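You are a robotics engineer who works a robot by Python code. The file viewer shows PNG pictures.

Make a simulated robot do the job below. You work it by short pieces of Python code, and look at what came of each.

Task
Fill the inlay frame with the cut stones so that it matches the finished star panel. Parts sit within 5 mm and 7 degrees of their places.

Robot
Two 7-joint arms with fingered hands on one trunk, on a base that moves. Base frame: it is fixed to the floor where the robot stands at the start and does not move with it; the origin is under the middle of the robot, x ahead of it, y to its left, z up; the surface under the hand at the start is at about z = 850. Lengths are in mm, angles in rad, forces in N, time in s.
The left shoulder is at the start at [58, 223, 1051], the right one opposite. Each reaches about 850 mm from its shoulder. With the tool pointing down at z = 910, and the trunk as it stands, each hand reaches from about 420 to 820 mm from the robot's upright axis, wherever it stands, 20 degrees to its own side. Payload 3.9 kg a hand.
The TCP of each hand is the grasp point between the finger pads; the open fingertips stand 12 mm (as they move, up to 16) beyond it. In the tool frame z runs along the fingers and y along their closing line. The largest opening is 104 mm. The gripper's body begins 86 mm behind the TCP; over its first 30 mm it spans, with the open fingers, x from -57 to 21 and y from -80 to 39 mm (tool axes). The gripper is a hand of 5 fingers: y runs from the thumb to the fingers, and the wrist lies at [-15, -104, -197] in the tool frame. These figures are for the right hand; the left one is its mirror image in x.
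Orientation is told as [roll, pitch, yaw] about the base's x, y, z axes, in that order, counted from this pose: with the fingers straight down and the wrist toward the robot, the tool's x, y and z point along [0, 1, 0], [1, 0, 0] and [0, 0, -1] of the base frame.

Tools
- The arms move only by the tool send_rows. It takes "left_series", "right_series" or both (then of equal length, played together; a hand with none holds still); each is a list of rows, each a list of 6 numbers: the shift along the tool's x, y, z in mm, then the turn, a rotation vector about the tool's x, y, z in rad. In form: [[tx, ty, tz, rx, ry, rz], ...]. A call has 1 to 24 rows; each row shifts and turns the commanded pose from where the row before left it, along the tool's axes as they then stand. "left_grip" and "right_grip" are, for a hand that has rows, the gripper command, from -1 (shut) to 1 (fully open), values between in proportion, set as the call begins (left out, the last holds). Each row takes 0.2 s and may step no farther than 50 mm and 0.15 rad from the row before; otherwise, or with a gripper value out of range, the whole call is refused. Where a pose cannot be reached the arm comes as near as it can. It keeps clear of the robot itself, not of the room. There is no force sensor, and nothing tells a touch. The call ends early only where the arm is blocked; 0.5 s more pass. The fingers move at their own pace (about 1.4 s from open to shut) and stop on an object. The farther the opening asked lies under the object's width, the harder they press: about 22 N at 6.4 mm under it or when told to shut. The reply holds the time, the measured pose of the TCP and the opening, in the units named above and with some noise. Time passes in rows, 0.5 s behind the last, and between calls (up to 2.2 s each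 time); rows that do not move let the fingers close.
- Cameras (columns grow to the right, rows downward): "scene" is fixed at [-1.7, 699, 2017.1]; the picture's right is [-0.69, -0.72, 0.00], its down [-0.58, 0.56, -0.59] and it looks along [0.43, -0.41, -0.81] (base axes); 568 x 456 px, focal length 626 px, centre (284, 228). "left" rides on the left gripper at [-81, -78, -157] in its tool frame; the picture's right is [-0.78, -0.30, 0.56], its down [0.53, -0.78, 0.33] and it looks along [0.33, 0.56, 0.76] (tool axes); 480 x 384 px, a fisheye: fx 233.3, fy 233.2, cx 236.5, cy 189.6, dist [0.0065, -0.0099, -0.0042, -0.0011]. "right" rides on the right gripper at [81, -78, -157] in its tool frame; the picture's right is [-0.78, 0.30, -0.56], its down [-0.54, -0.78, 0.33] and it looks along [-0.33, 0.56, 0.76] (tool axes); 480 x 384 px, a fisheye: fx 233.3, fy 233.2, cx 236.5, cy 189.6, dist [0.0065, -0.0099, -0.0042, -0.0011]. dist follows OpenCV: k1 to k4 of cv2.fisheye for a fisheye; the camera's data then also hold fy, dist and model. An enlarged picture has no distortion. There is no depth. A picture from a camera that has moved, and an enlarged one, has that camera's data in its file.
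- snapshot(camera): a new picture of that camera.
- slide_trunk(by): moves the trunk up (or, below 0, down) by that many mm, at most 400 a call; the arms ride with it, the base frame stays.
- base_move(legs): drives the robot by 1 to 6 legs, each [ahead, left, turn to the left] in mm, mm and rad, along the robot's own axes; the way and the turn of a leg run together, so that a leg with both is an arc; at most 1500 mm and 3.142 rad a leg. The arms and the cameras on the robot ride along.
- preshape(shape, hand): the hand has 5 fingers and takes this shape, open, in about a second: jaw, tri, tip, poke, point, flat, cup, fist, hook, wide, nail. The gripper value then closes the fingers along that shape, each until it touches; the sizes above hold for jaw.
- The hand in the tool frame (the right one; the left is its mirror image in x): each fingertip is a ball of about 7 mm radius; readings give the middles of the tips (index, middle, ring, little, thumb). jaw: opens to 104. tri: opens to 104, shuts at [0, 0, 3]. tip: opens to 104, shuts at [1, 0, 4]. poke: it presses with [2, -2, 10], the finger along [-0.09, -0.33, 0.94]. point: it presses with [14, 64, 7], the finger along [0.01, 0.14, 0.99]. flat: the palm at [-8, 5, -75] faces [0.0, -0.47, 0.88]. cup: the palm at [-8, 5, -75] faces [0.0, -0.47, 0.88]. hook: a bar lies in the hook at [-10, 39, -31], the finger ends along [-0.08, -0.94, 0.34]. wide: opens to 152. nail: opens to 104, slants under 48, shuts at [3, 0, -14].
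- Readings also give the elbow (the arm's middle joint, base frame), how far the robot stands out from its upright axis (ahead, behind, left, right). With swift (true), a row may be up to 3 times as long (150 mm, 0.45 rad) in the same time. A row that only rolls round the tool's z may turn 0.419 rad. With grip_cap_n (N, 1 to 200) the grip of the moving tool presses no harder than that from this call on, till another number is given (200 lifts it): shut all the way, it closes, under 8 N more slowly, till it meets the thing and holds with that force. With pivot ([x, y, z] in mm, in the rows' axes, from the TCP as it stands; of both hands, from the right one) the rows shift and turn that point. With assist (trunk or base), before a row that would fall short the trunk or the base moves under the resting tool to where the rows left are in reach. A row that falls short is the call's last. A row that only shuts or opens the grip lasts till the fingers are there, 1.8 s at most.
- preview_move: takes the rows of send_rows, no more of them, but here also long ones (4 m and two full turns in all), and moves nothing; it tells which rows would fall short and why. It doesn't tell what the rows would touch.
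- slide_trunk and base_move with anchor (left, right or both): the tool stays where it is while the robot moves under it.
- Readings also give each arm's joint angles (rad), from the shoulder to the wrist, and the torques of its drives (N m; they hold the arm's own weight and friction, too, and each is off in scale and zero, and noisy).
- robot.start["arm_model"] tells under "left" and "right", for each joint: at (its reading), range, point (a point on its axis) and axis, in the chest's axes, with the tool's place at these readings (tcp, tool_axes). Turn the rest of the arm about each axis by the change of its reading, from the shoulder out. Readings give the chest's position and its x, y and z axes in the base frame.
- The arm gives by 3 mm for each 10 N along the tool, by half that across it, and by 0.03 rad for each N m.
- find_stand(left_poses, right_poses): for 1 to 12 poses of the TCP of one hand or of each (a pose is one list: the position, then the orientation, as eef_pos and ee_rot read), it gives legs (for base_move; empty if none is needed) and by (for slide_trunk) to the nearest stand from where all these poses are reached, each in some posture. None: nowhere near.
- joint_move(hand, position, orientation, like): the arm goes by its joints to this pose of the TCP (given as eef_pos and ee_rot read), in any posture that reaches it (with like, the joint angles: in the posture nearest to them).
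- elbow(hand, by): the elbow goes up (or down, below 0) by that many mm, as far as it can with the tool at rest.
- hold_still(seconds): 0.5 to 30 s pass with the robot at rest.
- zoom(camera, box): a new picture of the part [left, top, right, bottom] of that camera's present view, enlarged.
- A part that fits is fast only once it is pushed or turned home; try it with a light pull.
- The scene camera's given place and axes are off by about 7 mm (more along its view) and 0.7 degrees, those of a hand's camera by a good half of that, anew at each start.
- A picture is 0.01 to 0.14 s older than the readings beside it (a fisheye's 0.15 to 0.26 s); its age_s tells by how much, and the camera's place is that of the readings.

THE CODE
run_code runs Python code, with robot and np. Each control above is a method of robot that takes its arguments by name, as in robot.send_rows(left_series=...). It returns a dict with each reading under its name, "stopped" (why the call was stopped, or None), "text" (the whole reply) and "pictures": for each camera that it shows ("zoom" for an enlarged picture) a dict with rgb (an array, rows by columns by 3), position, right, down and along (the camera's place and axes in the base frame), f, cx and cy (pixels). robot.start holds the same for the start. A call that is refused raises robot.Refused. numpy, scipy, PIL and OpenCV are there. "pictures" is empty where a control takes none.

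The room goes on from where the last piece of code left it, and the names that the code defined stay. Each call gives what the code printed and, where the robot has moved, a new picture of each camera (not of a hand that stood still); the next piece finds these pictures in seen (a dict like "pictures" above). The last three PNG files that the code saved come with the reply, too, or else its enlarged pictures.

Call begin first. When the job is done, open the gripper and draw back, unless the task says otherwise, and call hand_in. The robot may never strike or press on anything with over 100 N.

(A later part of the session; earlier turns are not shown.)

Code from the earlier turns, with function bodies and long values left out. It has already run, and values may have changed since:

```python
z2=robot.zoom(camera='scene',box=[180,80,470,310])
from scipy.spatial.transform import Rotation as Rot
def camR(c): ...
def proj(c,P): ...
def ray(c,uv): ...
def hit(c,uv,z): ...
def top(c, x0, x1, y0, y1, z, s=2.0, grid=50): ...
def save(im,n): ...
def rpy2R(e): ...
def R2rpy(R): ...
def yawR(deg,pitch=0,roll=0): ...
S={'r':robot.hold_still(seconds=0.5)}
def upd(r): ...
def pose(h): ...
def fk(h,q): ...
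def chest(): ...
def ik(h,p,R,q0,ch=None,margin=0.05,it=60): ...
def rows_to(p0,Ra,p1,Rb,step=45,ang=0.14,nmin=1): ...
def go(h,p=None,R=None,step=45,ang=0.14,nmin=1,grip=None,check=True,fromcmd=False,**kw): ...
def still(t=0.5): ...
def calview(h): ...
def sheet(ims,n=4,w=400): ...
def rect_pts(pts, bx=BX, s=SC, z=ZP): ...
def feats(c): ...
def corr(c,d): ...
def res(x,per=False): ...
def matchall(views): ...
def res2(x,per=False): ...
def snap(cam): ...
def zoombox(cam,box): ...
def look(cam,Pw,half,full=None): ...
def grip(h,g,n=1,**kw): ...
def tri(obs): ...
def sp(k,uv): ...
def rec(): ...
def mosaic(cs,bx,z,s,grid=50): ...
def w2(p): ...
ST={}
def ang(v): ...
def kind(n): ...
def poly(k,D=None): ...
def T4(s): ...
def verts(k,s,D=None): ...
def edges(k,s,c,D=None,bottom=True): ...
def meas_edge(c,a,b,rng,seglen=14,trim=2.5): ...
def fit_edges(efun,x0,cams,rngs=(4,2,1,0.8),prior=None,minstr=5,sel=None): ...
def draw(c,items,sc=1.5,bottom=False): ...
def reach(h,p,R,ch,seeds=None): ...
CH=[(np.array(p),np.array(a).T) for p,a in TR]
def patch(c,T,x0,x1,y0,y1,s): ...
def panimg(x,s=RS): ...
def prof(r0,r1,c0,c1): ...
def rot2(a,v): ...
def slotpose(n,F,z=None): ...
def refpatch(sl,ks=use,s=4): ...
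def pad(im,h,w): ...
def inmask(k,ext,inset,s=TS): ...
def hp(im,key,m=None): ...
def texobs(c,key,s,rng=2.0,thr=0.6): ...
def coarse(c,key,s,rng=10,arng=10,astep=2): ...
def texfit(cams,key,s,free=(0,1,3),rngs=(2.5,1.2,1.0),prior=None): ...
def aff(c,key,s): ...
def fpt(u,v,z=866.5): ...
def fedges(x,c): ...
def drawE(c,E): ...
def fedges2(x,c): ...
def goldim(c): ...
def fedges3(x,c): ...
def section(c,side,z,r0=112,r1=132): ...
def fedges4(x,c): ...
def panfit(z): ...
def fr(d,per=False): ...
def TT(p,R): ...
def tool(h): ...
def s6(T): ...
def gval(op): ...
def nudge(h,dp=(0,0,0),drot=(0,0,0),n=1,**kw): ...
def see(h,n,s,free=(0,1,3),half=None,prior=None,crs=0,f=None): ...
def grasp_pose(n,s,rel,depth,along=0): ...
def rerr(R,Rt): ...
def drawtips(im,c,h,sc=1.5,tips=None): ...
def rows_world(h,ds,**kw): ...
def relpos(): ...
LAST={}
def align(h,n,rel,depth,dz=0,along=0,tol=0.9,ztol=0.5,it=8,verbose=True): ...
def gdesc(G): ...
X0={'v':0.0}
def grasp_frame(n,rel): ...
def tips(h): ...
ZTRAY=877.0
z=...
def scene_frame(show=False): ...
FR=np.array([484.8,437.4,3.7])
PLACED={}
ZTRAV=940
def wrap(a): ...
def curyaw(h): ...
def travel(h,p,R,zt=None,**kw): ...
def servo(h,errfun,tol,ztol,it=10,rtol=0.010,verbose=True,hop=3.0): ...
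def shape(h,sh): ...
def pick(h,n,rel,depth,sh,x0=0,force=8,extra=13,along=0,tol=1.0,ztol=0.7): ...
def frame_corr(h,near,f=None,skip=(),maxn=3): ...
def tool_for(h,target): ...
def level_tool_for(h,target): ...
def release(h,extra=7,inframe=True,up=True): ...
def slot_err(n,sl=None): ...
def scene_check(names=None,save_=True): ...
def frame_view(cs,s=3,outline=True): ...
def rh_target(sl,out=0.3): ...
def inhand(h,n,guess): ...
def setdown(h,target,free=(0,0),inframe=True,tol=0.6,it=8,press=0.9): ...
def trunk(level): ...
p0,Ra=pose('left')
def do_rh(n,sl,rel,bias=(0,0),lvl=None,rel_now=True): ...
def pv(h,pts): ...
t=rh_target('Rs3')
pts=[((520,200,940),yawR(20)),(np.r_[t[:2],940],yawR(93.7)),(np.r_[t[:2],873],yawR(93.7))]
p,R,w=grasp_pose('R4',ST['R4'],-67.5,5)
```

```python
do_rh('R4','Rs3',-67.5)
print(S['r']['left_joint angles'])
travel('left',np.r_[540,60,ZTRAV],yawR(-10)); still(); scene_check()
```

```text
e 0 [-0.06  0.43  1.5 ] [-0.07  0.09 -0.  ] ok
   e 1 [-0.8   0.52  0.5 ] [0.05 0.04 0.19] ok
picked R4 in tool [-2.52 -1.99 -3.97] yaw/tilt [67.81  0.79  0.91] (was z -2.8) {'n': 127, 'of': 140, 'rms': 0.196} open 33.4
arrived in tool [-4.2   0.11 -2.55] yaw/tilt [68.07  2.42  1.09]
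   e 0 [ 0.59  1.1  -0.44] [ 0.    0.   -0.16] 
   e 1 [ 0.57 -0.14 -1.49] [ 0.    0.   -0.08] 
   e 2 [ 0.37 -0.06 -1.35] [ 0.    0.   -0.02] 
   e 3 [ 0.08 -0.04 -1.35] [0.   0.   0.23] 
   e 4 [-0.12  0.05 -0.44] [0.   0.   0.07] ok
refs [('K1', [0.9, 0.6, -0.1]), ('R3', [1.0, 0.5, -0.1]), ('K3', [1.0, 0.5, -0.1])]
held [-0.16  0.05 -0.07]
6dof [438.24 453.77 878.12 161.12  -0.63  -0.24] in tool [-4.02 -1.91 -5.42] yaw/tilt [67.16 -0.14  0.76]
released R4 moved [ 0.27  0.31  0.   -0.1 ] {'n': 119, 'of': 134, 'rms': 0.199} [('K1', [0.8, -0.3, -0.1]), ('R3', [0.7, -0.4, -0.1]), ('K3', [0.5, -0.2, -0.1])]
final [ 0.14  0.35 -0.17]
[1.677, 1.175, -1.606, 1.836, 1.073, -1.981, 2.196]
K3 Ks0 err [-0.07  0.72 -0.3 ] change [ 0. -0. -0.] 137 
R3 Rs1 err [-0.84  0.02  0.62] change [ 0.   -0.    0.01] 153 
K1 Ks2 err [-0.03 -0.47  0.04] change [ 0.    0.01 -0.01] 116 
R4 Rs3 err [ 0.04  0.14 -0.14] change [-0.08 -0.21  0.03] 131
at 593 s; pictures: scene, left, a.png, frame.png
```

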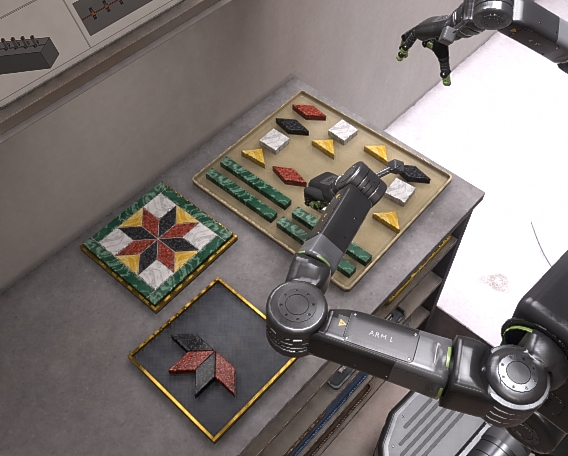

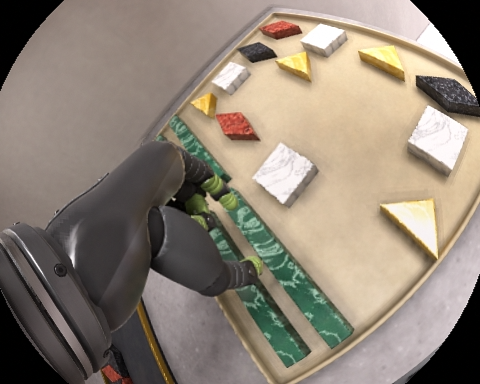

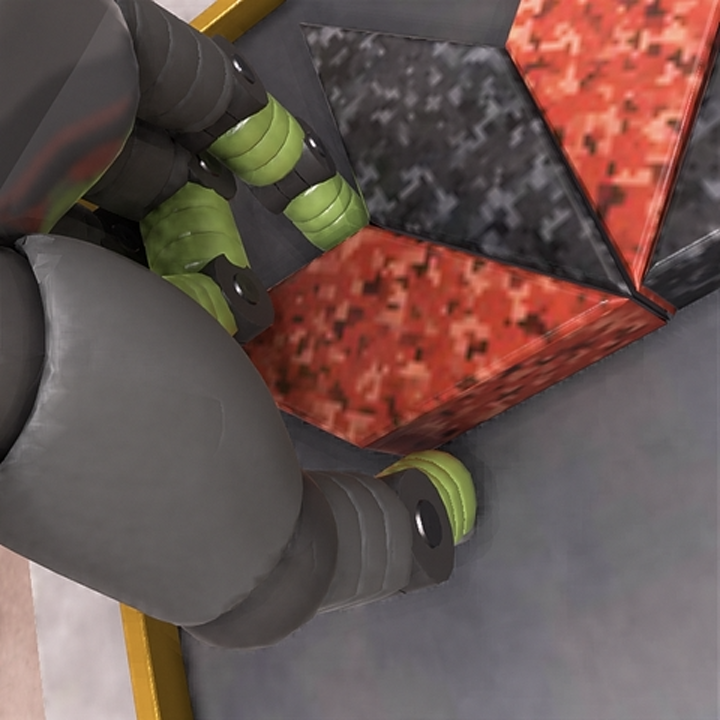

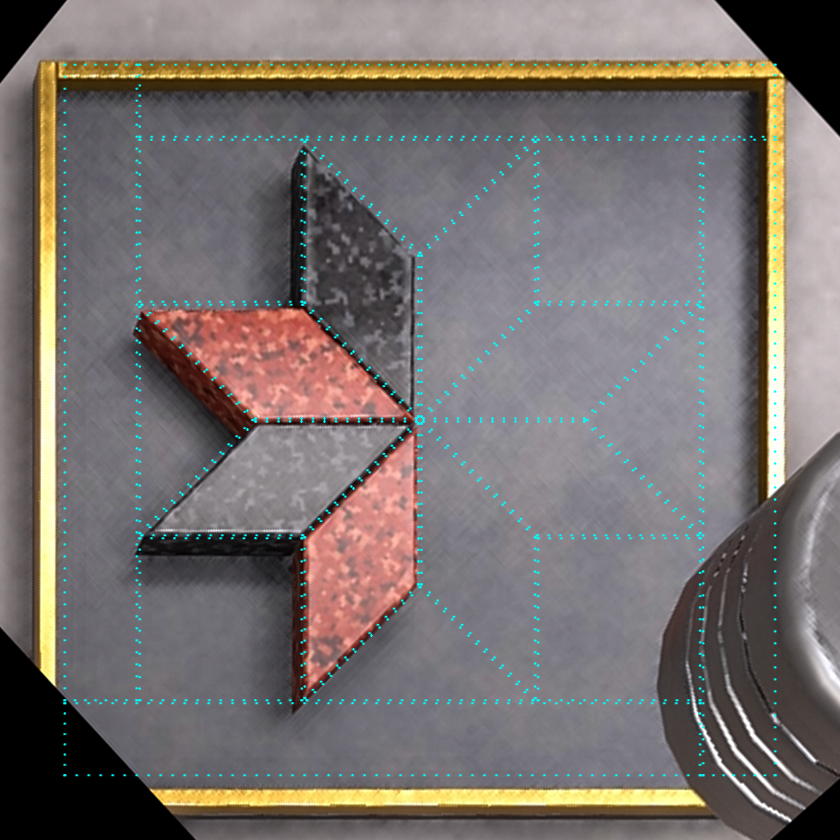

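```python
travel('left',np.r_[520,400,960],yawR(5))
p,R=pose('right'); print(p)
go('right',(540,-240,1150),yawR(0))
r=upd(robot.joint_move(hand='right',position=[540,-240,1150],orientation=[0,0,0.5],like=[1.7,0.8,-1.08,1.6,1.4,-1.7,0.0])); print(r['right_joint angles'],r['right_eef_pos'],r['right_ee_rot'])
def tiltR(yw,th): return yawR(yw)@Rot.from_euler('y',th,degrees=True).as_matrix()
print(tiltR(90,30)[:,2],tiltR(90,-30)[:,2])
def reach2(h,p,R,ch):
    for q0 in [[1.7,1.0,-1.1,1.4,1.3,-1.5,0.3],[1.8,0.7,-0.9,0.8,1.6,-1.5,-1.0],[1.8,1.0,-1.4,1.6,1.0,-1.7,1.5]]:
        q,e=ik(h,np.array(p,float),R,q0,ch,it=50)
        if e==0: return q
for n,rel in [('R2',67.5),('K2',67.5),('S1',90),('T1',180),('T2',180),('S2',90)]:
    s=ST[n]; out=[]
    for th in (0,-20,-30,-40,-50):
        qs=[reach2('right',[s[0],s[1],z],tiltR(wrap(s[3]+rel),th),CH[2]) for z in (875,920)]
        out.append((th,[None if q is None else round(q[3],2) for q in qs]))
    print(n,out)
```

```text
[ 558.8 -228.4 1149.2]
[1.763, 0.845, -1.061, 1.536, 1.508, -1.543, 0.195] [540.9, -241.2, 1150.7] [0.004, 0.004, 0.499]
[-0.5   0.   -0.87] [ 0.5  -0.   -0.87]
R2 [(0, [None, None]), (-20, [None, None]), (-30, [None, None]), (-40, [np.float64(0.4), None]), (-50, [np.float64(0.8), np.float64(0.72)])]
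K2 [(0, [None, None]), (-20, [None, None]), (-30, [None, None]), (-40, [np.float64(0.63), np.float64(0.49)]), (-50, [np.float64(0.92), np.float64(0.85)])]
S1 [(0, [None, None]), (-20, [None, None]), (-30, [None, None]), (-40, [np.float64(0.34), None]), (-50, [np.float64(0.78), np.float64(0.69)])]
T1 [(0, [None, None]), (-20, [None, None]), (-30, [None, None]), (-40, [None, None]), (-50, [np.float64(0.65), np.float64(0.55)])]
T2 [(0, [None, None]), (-20, [np.float64(0.91), np.float64(0.81)]), (-30, [np.float64(1.16), np.float64(1.08)]), (-40, [np.float64(1.35), np.float64(1.29)]), (-50, [np.float64(1.51), np.float64(1.46)])]
S2 [(0, [None, None]), (-20, [np.float64(0.84), np.float64(0.73)]), (-30, [np.float64(1.1), np.float64(1.02)]), (-40, [np.float64(1.3), np.float64(1.24)]), (-50, [np.float64(1.46), np.float64(1.41)])]
at 603 s; pictures: scene, right, left
```

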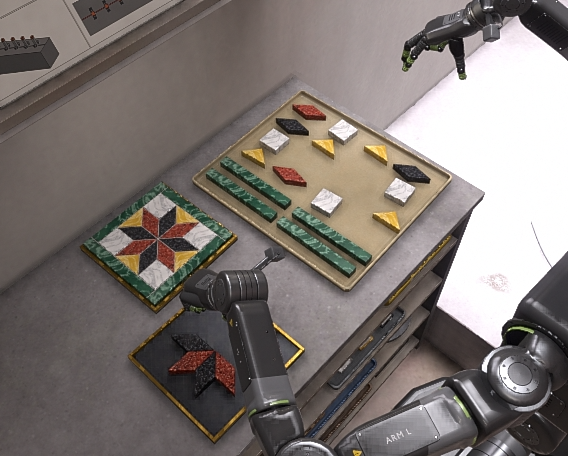

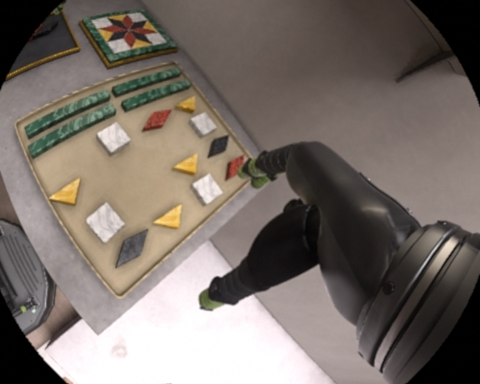

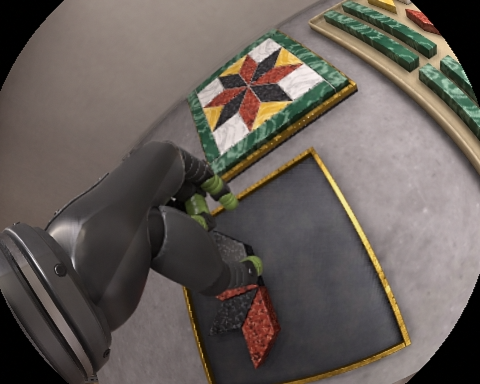

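```python
def pdist(pt,q):
    d=[];ins=True
    for a,b in zip(q,np.roll(q,-1,0)):
        t=np.clip((pt-a)@(b-a)/((b-a)@(b-a)),0,1); d.append(np.linalg.norm(pt-a-t*(b-a)))
        ins&=((b-a)[0]*(pt-a)[1]-(b-a)[1]*(pt-a)[0])>0
    return -min(d) if ins else min(d)
def outline(n,s=None): return verts(kind(n),ST[n] if s is None else s)[0][:,:2]
def clear(n,s,rel,sh='tip',extra=13,along=0,h='left'):
    X0['v']=0; p,R,w=grasp_pose(n,s,rel,3,along); y=(w+extra)/2+7
    pts=[(0,-y),(0,-y-3)]+([(0,y),(0,y+3)] if sh=='tip' else [(a,b) for a in(-9,9) for b in (y,y+3)])
    best=(99,None)
    for m in ST:
        if m==n: continue
        q=outline(m)
        for a,b in pts: best=min(best,(round(pdist(p[:2]+R[:2,:2]@[a,b],q)-7,1),m))
    body=min((round(min([pdist(v,outline(m)) for v in outline(n,s)]+[pdist(v,outline(n,s)) for v in outline(m)]),1),m) for m in ST if m!=n)
    return best,body
def stage(h,n,rel,target,sh,depth=6,extra=13,**kw):
    target=np.array([target[0],target[1],ZTRAY,target[2]],float)
    a=clear(n,ST[n],rel,sh,extra);b=clear(n,target,rel,sh,extra); print('clearance',a,b); assert a[0][0]>0 and b[0][0]>1 and b[1][0]>5
    pick(h,n,rel,depth,sh,tol=1.6,ztol=1.2,extra=extra,**kw)
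    setdown(h,target,inframe=False,tol=4,press=1.2); release(h,extra=10,inframe=False)
trunk(0); go('right',(520,-150,960),yawR(10))
stage('right','S4',0,(612,-125,90),'tri')
```

```text
clearance ((np.float64(39.5), 'K4'), (np.float64(19.8), 'K4')) ((np.float64(12.4), 'T3'), (np.float64(35.0), 'T3'))
   e 0 [-0.13  0.81  0.3 ] [-0.2   0.14 -0.06] ok
   e 1 [-0.28 -0.22  0.  ] [-0.2   0.14 -0.17] ok
picked S4 in tool [-0.28  0.04 -0.49] yaw/tilt [ 0.05  0.22 -0.4 ] (was z -2.4) {'n': 121, 'of': 175, 'rms': 0.178} open 48.3
arrived in tool [ 1.64 -0.14 -0.76] yaw/tilt [ 0.   -0.55 -0.61]
   e 0 [ 0.45  0.12 -0.33] [ 0.    0.   -0.12] ok
refs []
released S4 moved [-0.15 -0.09  0.    0.22] {'n': 131, 'of': 179, 'rms': 0.183} []
at 631 s; pictures: scene, right, left, 1366_zoom.png, 1371_zoom.png, 1375_zoom.png
```

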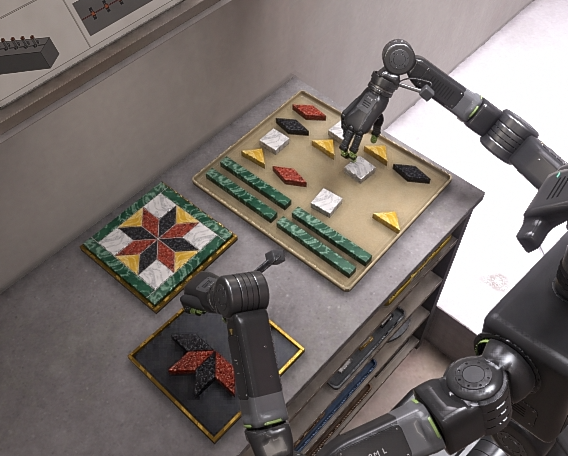

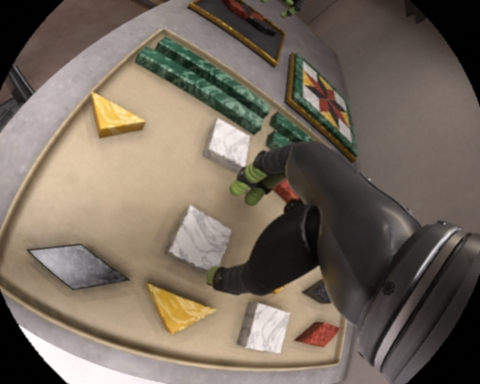

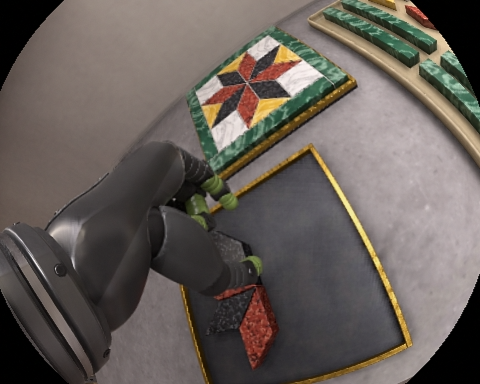

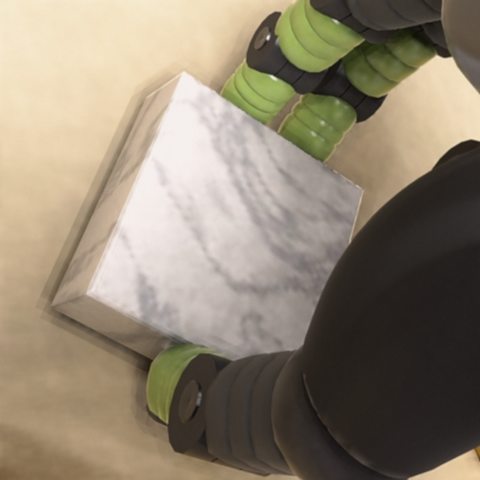

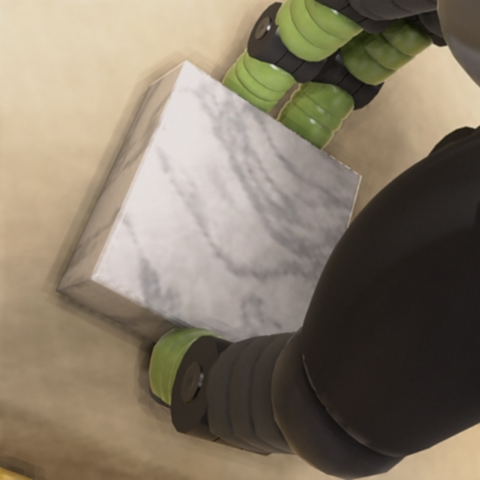

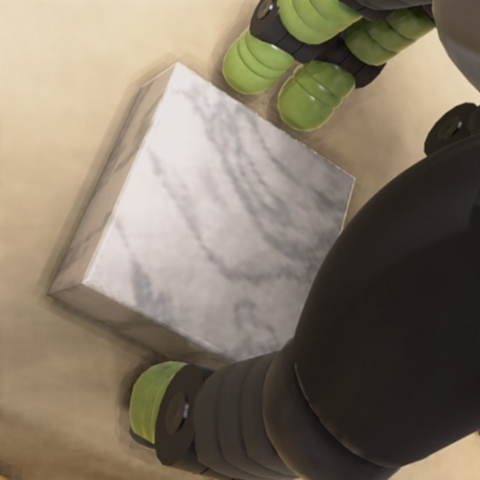

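```python
stage('right','K4',67.5,(530,-110,-100),'tip')
def park_right(): travel('right',np.r_[480,-380,1000],yawR(20))
park_right()
do_rh('K4','Ks4',112.5)
travel('left',np.r_[580,20,ZTRAV],yawR(-40)); still(); scene_check()
```

```text
clearance ((np.float64(48.5), 'T3'), (np.float64(15.1), 'T3')) ((np.float64(20.0), 'S4'), (np.float64(34.1), 'S4'))
   e 1 [ 0.92 -1.04 -0.9 ] [ 0.17 -0.02 -0.26] ok
   e 2 [1.23 0.34 0.1 ] [ 0.17 -0.02 -0.23] ok
picked K4 in tool [ 2.    0.02 -0.92] yaw/tilt [-67.54   0.04   1.23] (was z -1.5) {'n': 115, 'of': 129, 'rms': 0.174} open 33.9
arrived in tool [ 0.18  1.08 -1.91] yaw/tilt [-67.41   0.15   0.97]
   e 0 [ 0.75 -2.41 -1.12] [ 0.    0.   -0.48] 
   e 1 [ 0.18  1.4  -0.35] [ 0.   0.  -0.8] ok
refs []
released K4 moved [-0.27  0.4   0.   -0.06] {'n': 119, 'of': 131, 'rms': 0.187} []
   e 5 [-0.28  1.52 -1.5 ] [-0.02  0.35 -0.22] ok
   e 5 [-0.34 -0.28 -0.7 ] [-0.02  0.35 -0.04] ok
picked K4 in tool [ 3.03 -1.06  1.16] yaw/tilt [-112.82   -1.02    0.03] (was z 0.6) {'n': 104, 'of': 125, 'rms': 0.186} open 31.2
arrived in tool [ 1.73 -1.15 -1.72] yaw/tilt [-112.82   -3.      0.3 ]
   e 0 [-0.09  1.14 -2.17] [0.   0.   0.09] 
   e 1 [-0.32  0.4  -1.82] [0.   0.   0.48] 
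   e 2 [-1.14 -0.53 -1.05] [0.   0.   0.32] 
   e 3 [-0.6   0.48 -0.98] [0.   0.   0.31] 
   e 4 [-0.5   0.52 -0.42] [0.   0.   0.05] ok
refs []
held [ 0.18 -0.67 -0.05]
6dof [ 438.76  414.21  877.7  -154.13   -1.08   -0.05] in tool [ 0.89  0.54 -4.3 ] yaw/tilt [-113.5    -1.14   -0.45]
released K4 moved [-0.34  0.4   0.    0.14] {'n': 84, 'of': 117, 'rms': 0.187} []
final [-0.13 -0.25  0.1 ]
K3 Ks0 err [-0.06  0.72 -0.3 ] change [ 0. -0. -0.] 136 
R3 Rs1 err [-0.83  0.02  0.61] change [ 0. -0. -0.] 152 
K1 Ks2 err [-0.06 -0.44  0.06] change [-0.03  0.03  0.01] 112 
R4 Rs3 err [ 0.03  0.14 -0.13] change [-0.01 -0.    0.01] 131 
K4 Ks4 err [-1.06  0.49 -0.19] change [-0.98  0.68 -0.29] 122
at 719 s; pictures: scene, right, left, a.png, frame.png
```

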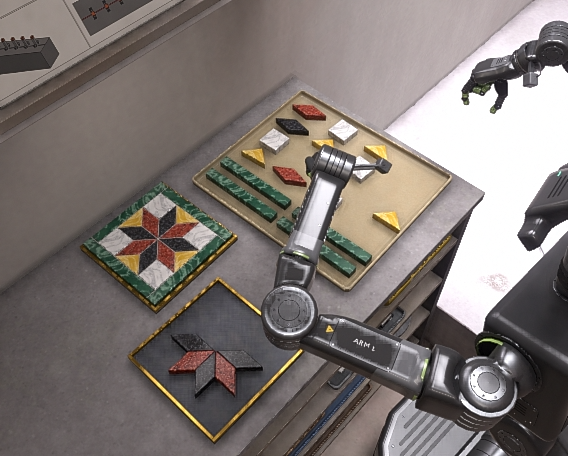

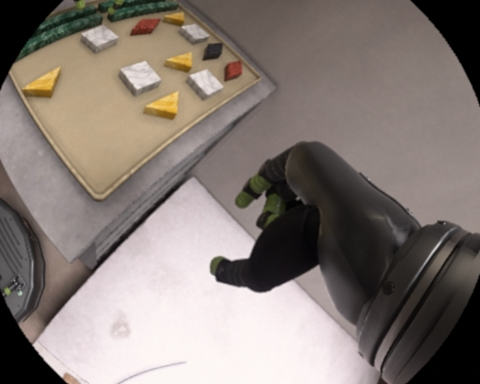

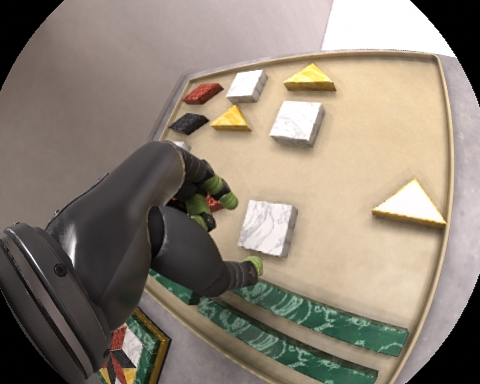

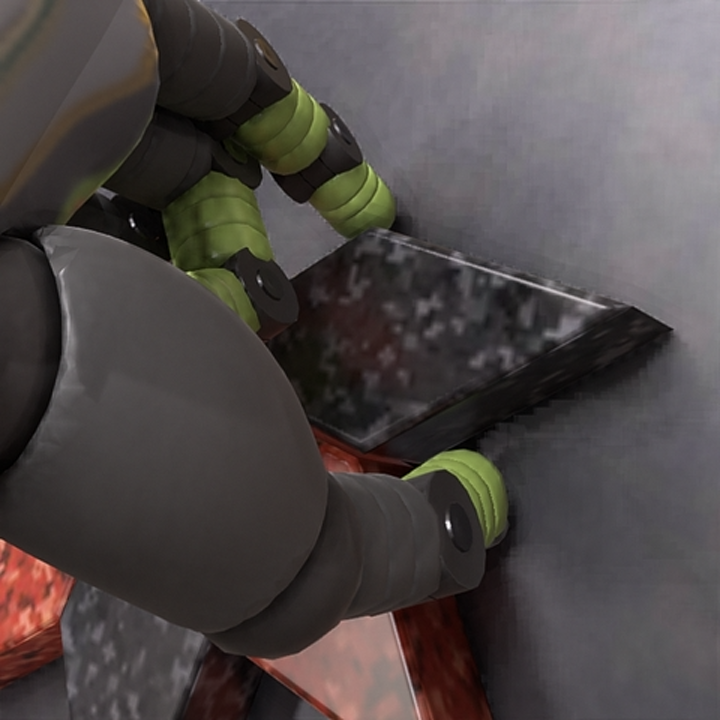

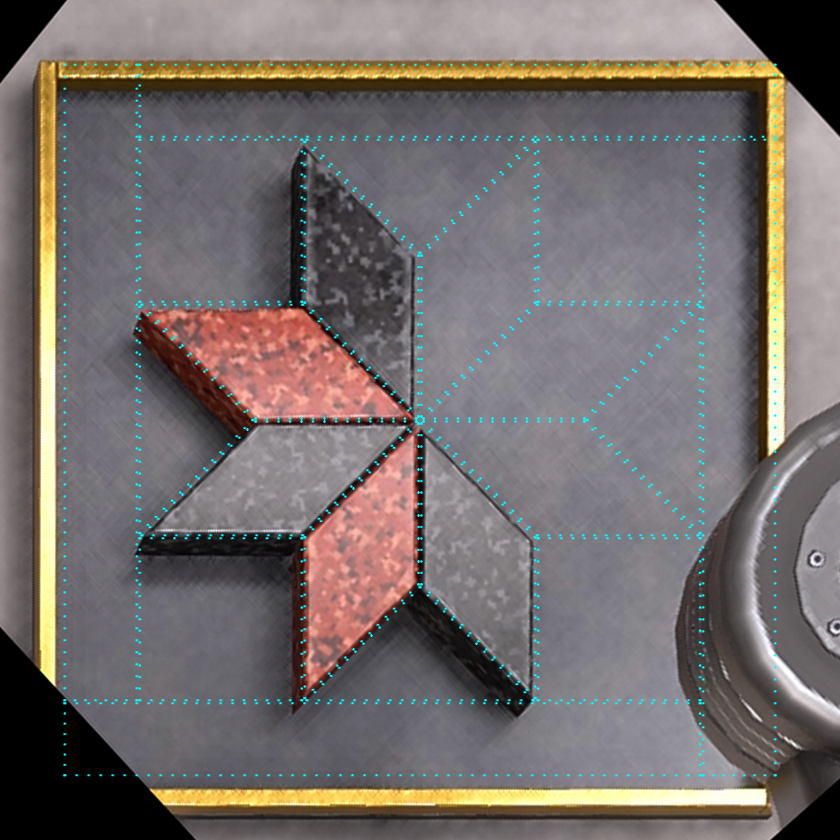

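```python
def frame_corr(h,near,f=None,skip=(),maxn=4):
    f=f or snap(h); D=[];used=[]
    for n in sorted(PLACED,key=lambda n:np.linalg.norm(ST[n][:2]-near[:2])):
        if n in skip or len(used)>=maxn: continue
        uv=proj(f,ST[n][:3])
        if not(130<uv[0]<450 and 35<uv[1]<372) or (uv[0]<200 and 150<uv[1]<280): continue
        s,i,z=see(h,n,ST[n],free=(0,1),f=f)
        if i['n']<14 or i['n']<0.6*i['of']: continue
        used.append((n,(s-ST[n])[:2].round(1).tolist())); D.append((ST[n]-s)[:2])
    if not used: return np.zeros(2),used
    return np.median(D,0),used
trunk(-70)
do_rh('R1','Rs5',112.5,lvl=0)
travel('left',np.r_[600,20,ZTRAV],yawR(-40)); still(); scene_check()
```

```text
e 0 [0.27 0.12 1.  ] [-0.12  0.27 -0.24] ok
   e 3 [-1.13  0.02 -0.5 ] [-0.12  0.27 -0.24] ok
picked R1 in tool [ 1.33 -0.35 -1.3 ] yaw/tilt [-112.73   -0.56   -0.36] (was z -0.3) {'n': 132, 'of': 143, 'rms': 0.156} open 30.6
arrived in tool [ 2.45 -0.98 -0.06] yaw/tilt [-112.56   -1.88    0.65]
   e 0 [-0.61  3.7  -3.26] [ 0.   0.  -0.3] 
   e 1 [ 0.41 -0.65 -1.16] [0.   0.   0.28] 
   e 2 [-0.39 -0.24  0.1 ] [ 0.    0.   -0.33] ok
refs [('R4', [0.3, 1.7])]
held [ 0.29 -0.06  0.33]
6dof [ 469.15  391.06  876.56 -108.44    0.57   -0.77] in tool [ 2.08 -0.3  -4.36] yaw/tilt [-112.68    0.69   -0.81]
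released R1 moved [ 0.58 -0.48  0.   -0.  ] {'n': 122, 'of': 132, 'rms': 0.174} [('K4', [0.2, 2.7]), ('R4', [1.2, 1.4])]
final [ 0.84 -0.58  0.33]
K3 Ks0 err [-0.1   0.81 -0.3 ] change [-0.04  0.1   0.  ] 141 
R3 Rs1 err [-0.87  0.11  0.6 ] change [-0.04  0.08 -0.01] 154 
K1 Ks2 err [-0.04 -0.32  0.01] change [ 0.01  0.12 -0.04] 137 
R4 Rs3 err [ 0.07  0.74 -0.35] change [-0.    0.6  -0.22] 135 
K4 Ks4 err [-1.61  1.78 -2.92] change [-0.63  1.25 -2.73] 129 
R1 Rs5 err [0.25 1.02 0.38] change [-0.69  1.56  0.05] 142
at 761 s; pictures: scene, right, left, a.png, frame.png
```

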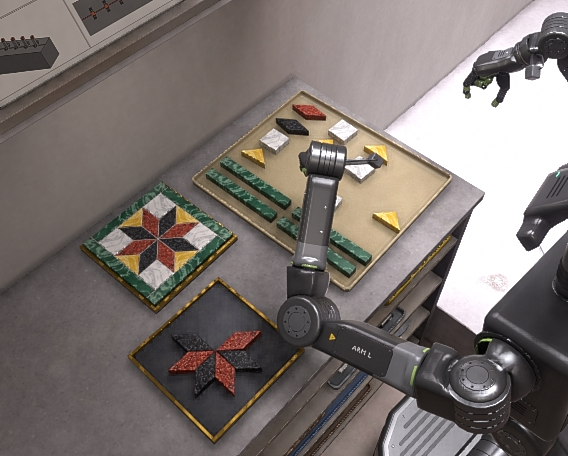

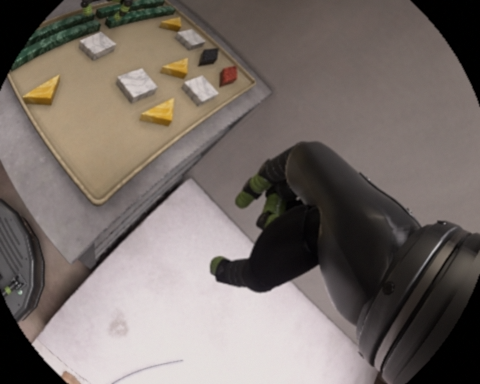

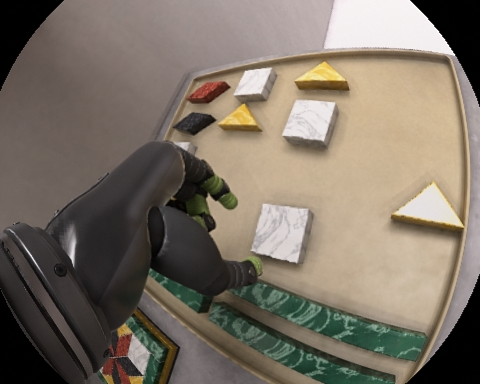

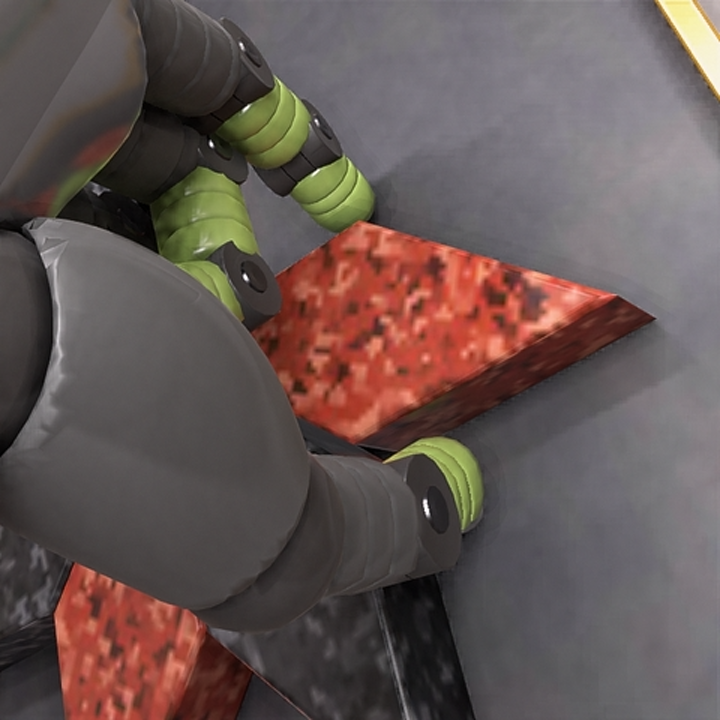

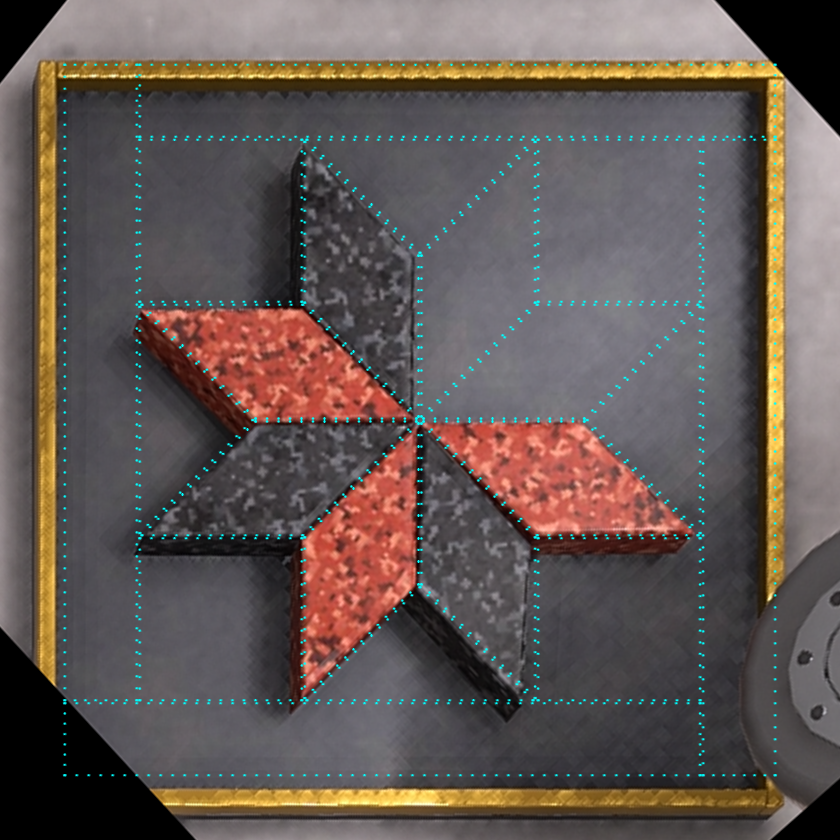

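```python
travel('left',np.r_[560,330,1000],yawR(5)); trunk(-100); print(S['r']['chest position'],S['r']['left_elbow'],S['r']['right_elbow'],pose('left')[0],pose('right')[0])
scene_check(['R2','K2','S1','T1','T2','S2','T3','S4'],False)
def fine_read(h,p,R,tol=1.2,it=6):
    servo(h,lambda:(p-pose(h)[0],rerr(pose(h)[1],R)),tol,tol,it,0.02,verbose=False)
def tilt_pose(n,s,rel,th,depth):
    X0['v']=0; off,w=grasp_frame(n,rel); R=tiltR(wrap(s[3]+rel),th)
    return np.r_[s[:2]+rot2(s[3],off),s[2]-depth]-3.7*R[:,2],R,w
X0['h']='right'
p,R,w=tilt_pose('R2',ST['R2'],67.5,-45,6)
go('right',(600,-220,970),yawR(60),grip=gval(w+10),grip_cap_n=8)
print(pv('right',[((700,-180,960),R),(p+[0,0,40],R),(p,R)]))
go('right',(700,-180,960),R); go('right',p+[0,0,25],R,step=25); still(); fine_read('right',p+[0,0,25],R)
print(S['r']['right_elbow'],S['r']['right_joint angles'],tips('right'))
z=look('scene',p,70); z2=look('right',ST['R2'][:3],60)
save(np.hstack([drawtips(draw(z,[('R',ST['R2'])]),z,'right',tips=tips('right'))[:680],drawtips(draw(z2,[('R',ST['R2'])]),z2,'right',tips=tips('right'))[:680]]),'a.png')
```

```text
STOPPED the arm was blocked; the commanded pose is now the measured one
[72.7, 1.8, 946.3] [312.9, 477.1, 920.8] [245.8, -515.2, 896.1] [567.3 338.3 958.8] [ 486.8 -378.5  948.7]
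R2 None err [ 840.03 -178.66  876.4    20.17] change [-0.02  0.01  0.  ] 152 
K2 None err [ 833.36 -109.79  876.4    17.19] change [-0.01  0.01 -0.  ] 135 
S1 None err [826.44 -41.13 876.4    5.51] change [-0.01  0.   -0.02] 203 
T1 None err [820.03  27.79 876.4  -80.4 ] change [-0.02  0.02 -0.  ] 77 
T2 None err [ 721.83 -120.7   876.4   -86.66] change [-0.05 -0.    0.03] 81 
S2 None err [ 728.33 -189.47  876.4     1.69] change [0.01 0.   0.01] 135 
T3 None err [ 616.95 -200.33  876.4   -88.1 ] change [-0.07  0.    0.01] 82 
S4 None err [ 612.27 -126.46  877.     90.01] change [ 0.88 -1.25 -0.33] 164 
STOPPED stopped in row 1 (left hand): the arm was blocked; the commanded pose is now the measured one
Traceback (most recent call last):
  File "code57", line 11, in <module>
    go('right',(600,-220,970),yawR(60),grip=gval(w+10),grip_cap_n=8)
    ~~^^^^^^^^^^^^^^^^^^^^^^^^^^^^^^^^^^^^^^^^^^^^^^^^^^^^^^^^^^^^^^
  File "code5", line 14, in go
    if r['stopped']: raise RuntimeError(r['text'])
                     ^^^^^^^^^^^^^^^^^^^^^^^^^^^^^
RuntimeError: time: 768.4
left_eef_pos: [564.6, 335.1, 964.4]
left_ee_rot: [-0.018, -0.032, 0.075]
left_opening: 45.2
left_shape: tip
left_fingertips: [[0.6, 29.2, 4.4], [9.7, -4.1, -47.5], [25.3, -6.8, -55.1], [35.7, -8.2, -61.6], [-0.2, -30.9, 3.6]]
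left_joint angles: [1.758, 0.913, -0.539, 1.785, 1.112, -1.958, 0.592]
left_joint torques: [11.13, 1.31, 5.62, 1.46, -0.41, 0.65, -0.1]
left_elbow: [317.8, 475.7, 920.9]
right_eef_pos: [484.6, -382.2, 950.9]
right_ee_rot: [0.003, -0.002, 0.352]
right_opening: 46.7
right_shape: tip
right_fingertips: [[0.3, 31.6, 3.5], [-8.5, -3.3, -46.8], [-24.6, -6.7, -55.3], [-37.1, -7.8, -62.7], [0.0, -31.2, 3.2]]
right_joint angles: [1.517, 1.136, -0.234, 1.845, 1.497, -1.916, 0.18]
right_joint torques: [10.61, 4.99, 3.88, 0.75, 0.09, 0.98, 0.01]
right_elbow: [245.3, -516.1, 898.2]
right joints allow a turn about the tool's z of: [1.92, -1.396]
trunk travel left (down, up): [-79.0, 312.0]
robot x, y, heading: [1.9, 0.1, -0.0]
stands out: [614.0, 451.0, 556.0, 593.0]
chest position: [71.2, 0.2, 947.8]
chest axes: [[0.9407, -0.0019, -0.3392], [0.002, 1.0, -0.0001], [0.3392, -0.0006, 0.9407]]
stopped in row 1 (left hand): the arm was blocked; the commanded pose is now the measured one
at 768 s; pictures: scene, right, left, 1680_zoom.png, 1681_zoom.png, 1682_zoom.png
```

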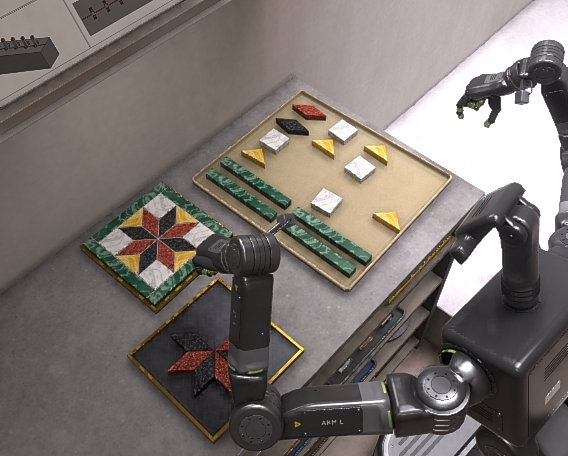

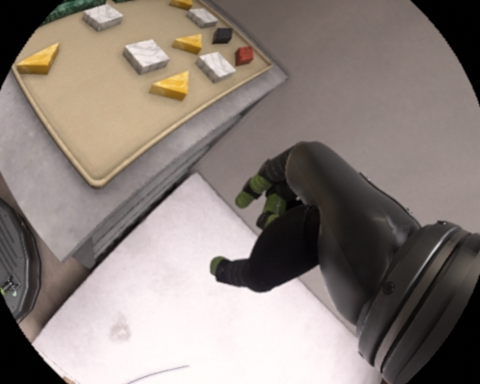

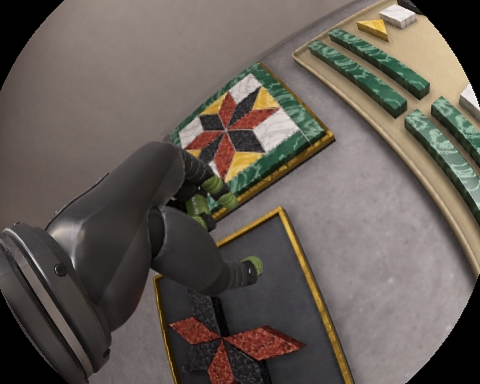

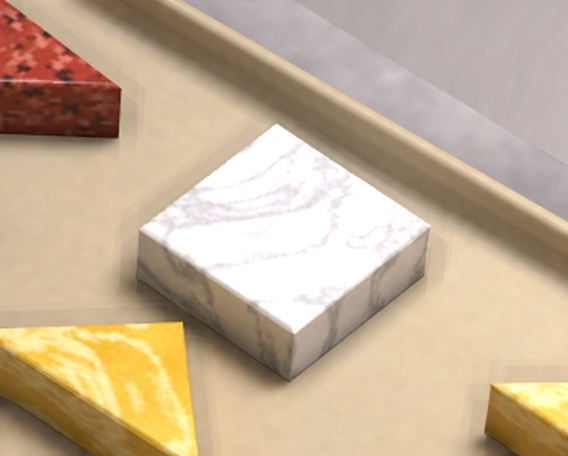

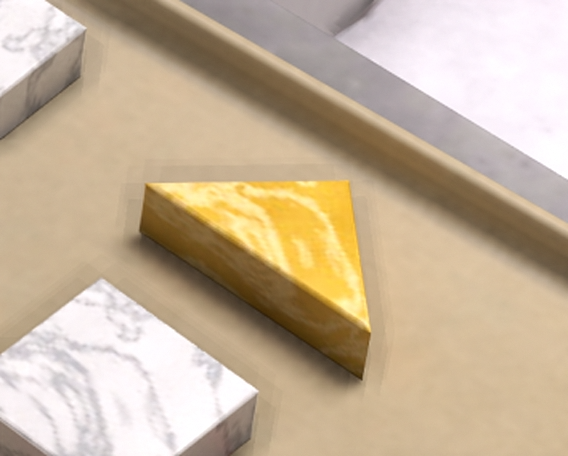

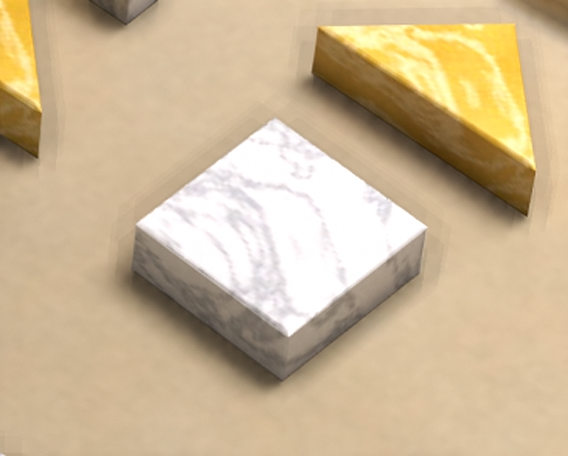

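```python
r=upd(robot.slide_trunk(by=70)); print(r['left_elbow'],r['right_elbow'],r['left_eef_pos'],r['left_joint torques'])
r=upd(robot.elbow(hand='left',by=110)); print(r['left_elbow'],r['left_joint angles'])
r=upd(robot.elbow(hand='right',by=130)); print(r['right_elbow'],r['right_joint angles'],r['robot x, y, heading'])
travel('left',np.r_[600,60,1000],yawR(-30)); still(); print(S['r']['left_elbow'])
scene_frame(); scene_check()
```

```text
[303.3, 446.9, 981.7] [224.3, -506.8, 974.9] [567.3, 334.5, 1031.3] [12.79, 1.36, 4.8, 2.28, -0.24, 0.56, -0.11]
[230.0, 501.6, 1089.0] [2.169, 1.075, -1.422, 1.689, 1.389, -1.497, 0.679]
[148.5, -539.0, 1067.8] [1.937, 1.342, -1.229, 1.782, 1.658, -1.438, 0.12] [1.8, 0.1, -0.0]
[357.2, 362.1, 1093.9]
frame in scene [485.24 437.71   3.5 ] 54 30 {'o0': (16, 0.18), 'i1': (14, 0.09), 'o3': (10, 0.64), 'i2': (14, 0.6)}
K3 Ks0 err [ 0.81  1.2  -0.58] change [ 0.88  0.44 -0.29] 140 
R3 Rs1 err [0.16 0.61 0.35] change [ 0.99  0.57 -0.26] 154 
K1 Ks2 err [ 1.01  0.22 -0.17] change [ 1.01  0.6  -0.18] 138 
R4 Rs3 err [ 1.04  1.56 -0.55] change [ 0.92  0.89 -0.19] 133 
K4 Ks4 err [-0.81  2.57 -3.16] change [ 0.74  0.84 -0.24] 129 
R1 Rs5 err [0.94 1.76 0.18] change [ 0.64  0.78 -0.2 ] 145
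at 777 s; pictures: scene, right, left, frame.png
```

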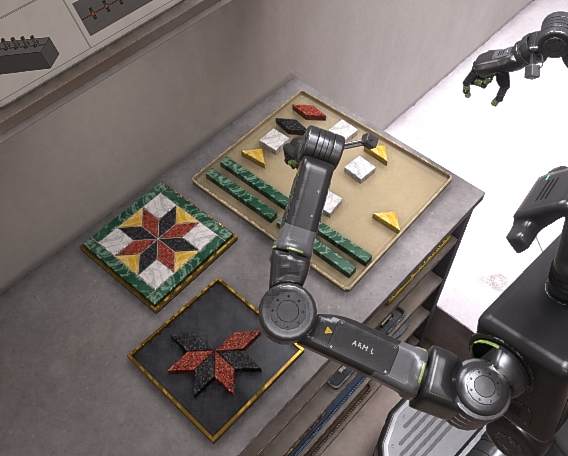

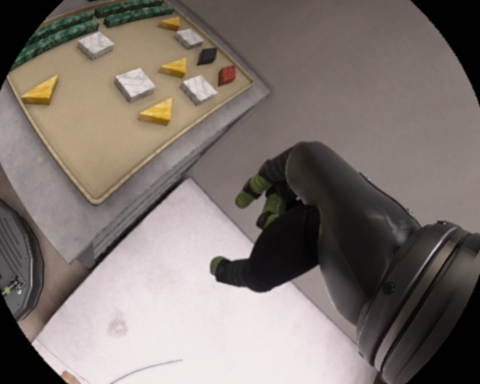

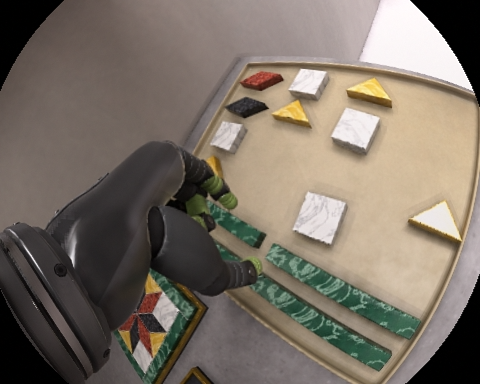

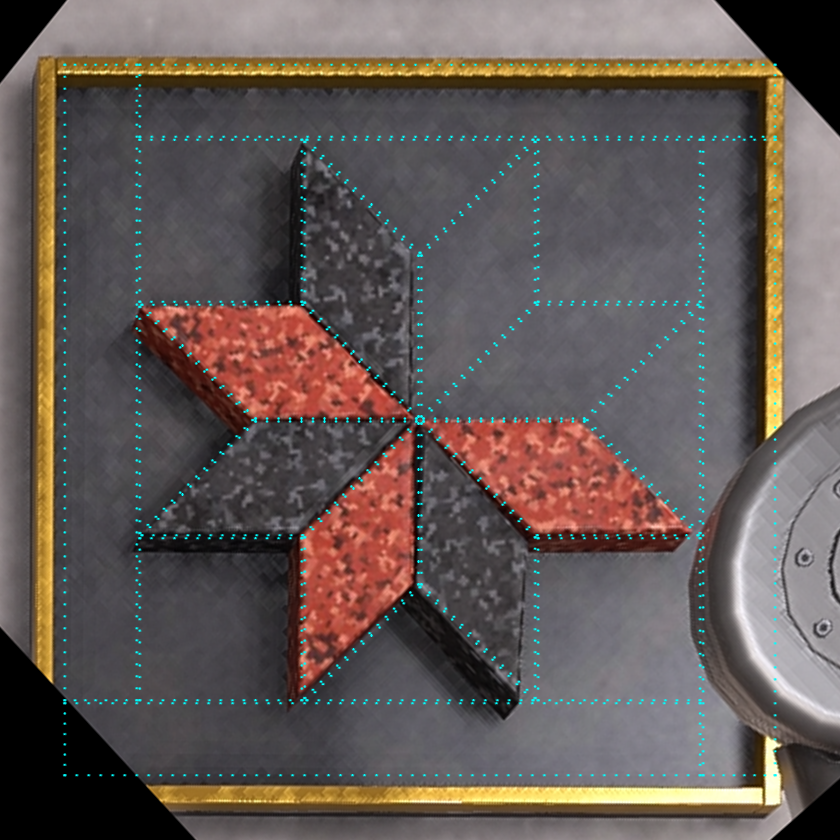

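```python
FR=FR+np.array([0.82,0.65,-0.22])
for n in PLACED: print(n,slot_err(n))
def elbow_up(h,zmin):
    z=S['r'][h+'_elbow'][2]
    if z<zmin: upd(robot.elbow(hand=h,by=float(zmin-z+15)))
    return S['r'][h+'_elbow'][2]
def trunk(level):
    while True:
        cur=-175-S['r']['trunk travel left (down, up)'][0]; by=level-cur
        if abs(by)<8: return
        by=max(by,-35)
        if by<0:
            for h in ('left','right'):
                p,R=pose(h)
                if p[2]+by<945: go(h,np.r_[p[:2],950-by],R,step=25)
                z=elbow_up(h,1050); assert z+1.5*by>965,(h,z)
        r=upd(robot.slide_trunk(by=float(by))); assert not r['stopped'],r['text']
_go=go
def go(h,p=None,R=None,**kw):
    """long moves in pieces, with the elbow kept high"""
    p0,Ra=pose(h); p=p0 if p is None else np.array(p,float); R=Ra if R is None else R
    rv=Rot.from_matrix(Ra.T@R).as_rotvec(); n=int(max(1,np.ceil(np.linalg.norm(p-p0)/170),np.ceil(np.linalg.norm(rv)/0.8)))
    if n>1:
        t=pv(h,[(p,R)])
        if 'every row' not in t: raise RuntimeError(t)
    for k in range(1,n+1):
        if S['r'][h+'_elbow'][2]<1000 and pose(h)[0][2]>915: elbow_up(h,1030)
        assert S['r'][h+'_elbow'][2]>955,S['r'][h+'_elbow']
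        r=_go(h,p0+(p-p0)*k/n,Ra@Rot.from_rotvec(rv*k/n).as_matrix(),**kw)
    return r
travel('left',np.r_[540,330,1020],yawR(5))
go('right',(600,-220,1000),yawR(60),grip=gval(48),grip_cap_n=8)
trunk(-100); print(S['r']['chest position'],S['r']['left_elbow'],S['r']['right_elbow'],pose('left')[0],pose('right')[0])
```

```text
K3 [-0.13  0.78 -0.36]
R3 [-0.88  0.09  0.57]
K1 [-0.03 -0.45  0.05]
R4 [ 0.1   0.79 -0.33]
K4 [-1.61  1.79 -2.94]
R1 [0.26 1.09 0.4 ]
[69.7, 1.3, 950.0] [282.3, 502.1, 943.7] [365.2, -419.9, 934.4] [537.  332.7 951.7] [ 597.1 -221.6  951.8]
at 789 s; pictures: scene, right, left
```

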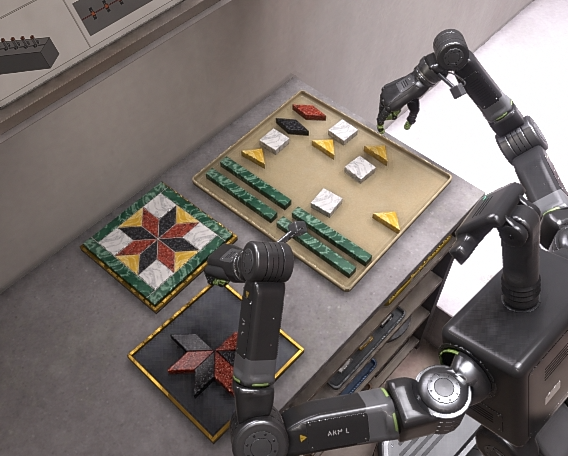

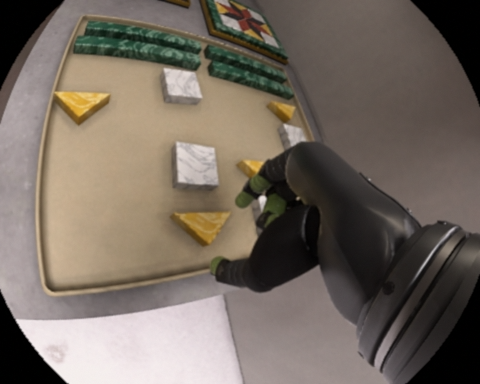

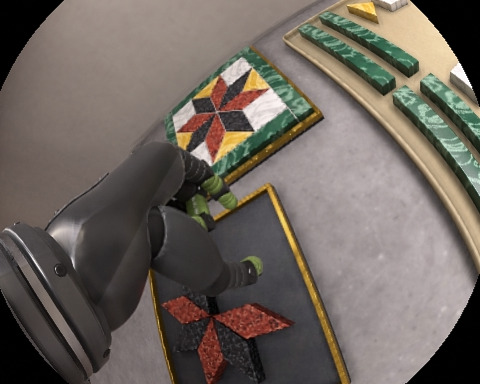

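```python
print(elbow_up('left',1050),elbow_up('right',1040))
X0['h']='right'
p,R,w=tilt_pose('R2',ST['R2'],67.5,-45,6)
print(pv('right',[((700,-180,960),R),(p+[0,0,40],R),(p,R)]))
go('right',(650,-200,960),tiltR(75,-20)); print(S['r']['right_elbow'],S['r']['left_elbow'])
go('right',(720,-180,950),R); print(S['r']['right_elbow'])
go('right',(790,-180,930),R); print(S['r']['right_elbow'],S['r']['right_joint angles'])
```

```text
1059.7 1056.7
every row is in reach
[321.3, -436.7, 1058.3] [197.7, 509.8, 1062.5]
[334.3, -438.1, 1029.1]
[383.2, -386.2, 1013.4] [2.182, 0.571, -1.59, 0.991, 2.066, -0.894, -1.473]
at 797 s; pictures: scene, right
```

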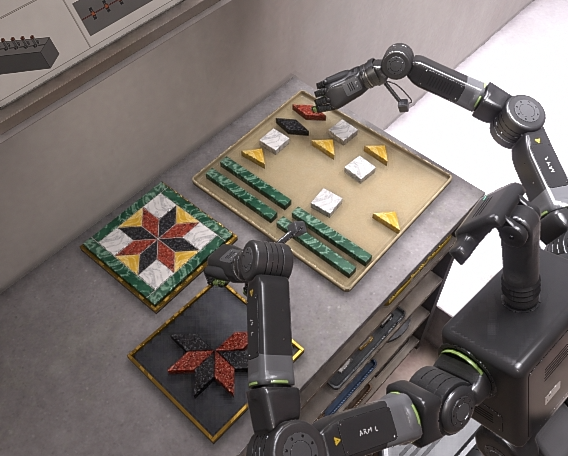

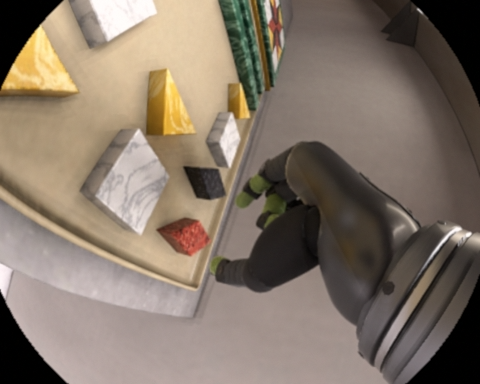

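```python
go('right',p+[0,0,22],R,step=20); still(); fine_read('right',p+[0,0,22],R)
print(S['r']['right_elbow'],S['r']['right_joint angles'],tips('right'),pose('right')[0],p)
def two_views(h,n,s=None):
    s=ST[n] if s is None else s
    z=look('scene',s[:3],60); z2=look(h,s[:3],55)
    save(np.hstack([drawtips(draw(z,[(kind(n),s)]),z,h,tips=tips(h))[:680],drawtips(draw(z2,[(kind(n),s)],bottom=True),z2,h,tips=tips(h))[:680]]),'a.png')
two_views('right','R2')
```

```text
e 1 [-0.08  0.94 -0.78] [ 0.06 -0.02 -0.27] ok
[407.8, -335.7, 987.2] [2.075, 0.408, -1.504, 0.661, 2.096, -0.939, -1.684] [[0.3, 31.6, 3.5], [0.0, -31.2, 3.2]] [ 837.5 -179.5  895.8] [ 837.42 -178.56  873.02]
at 800 s; pictures: scene, right, a.png
```

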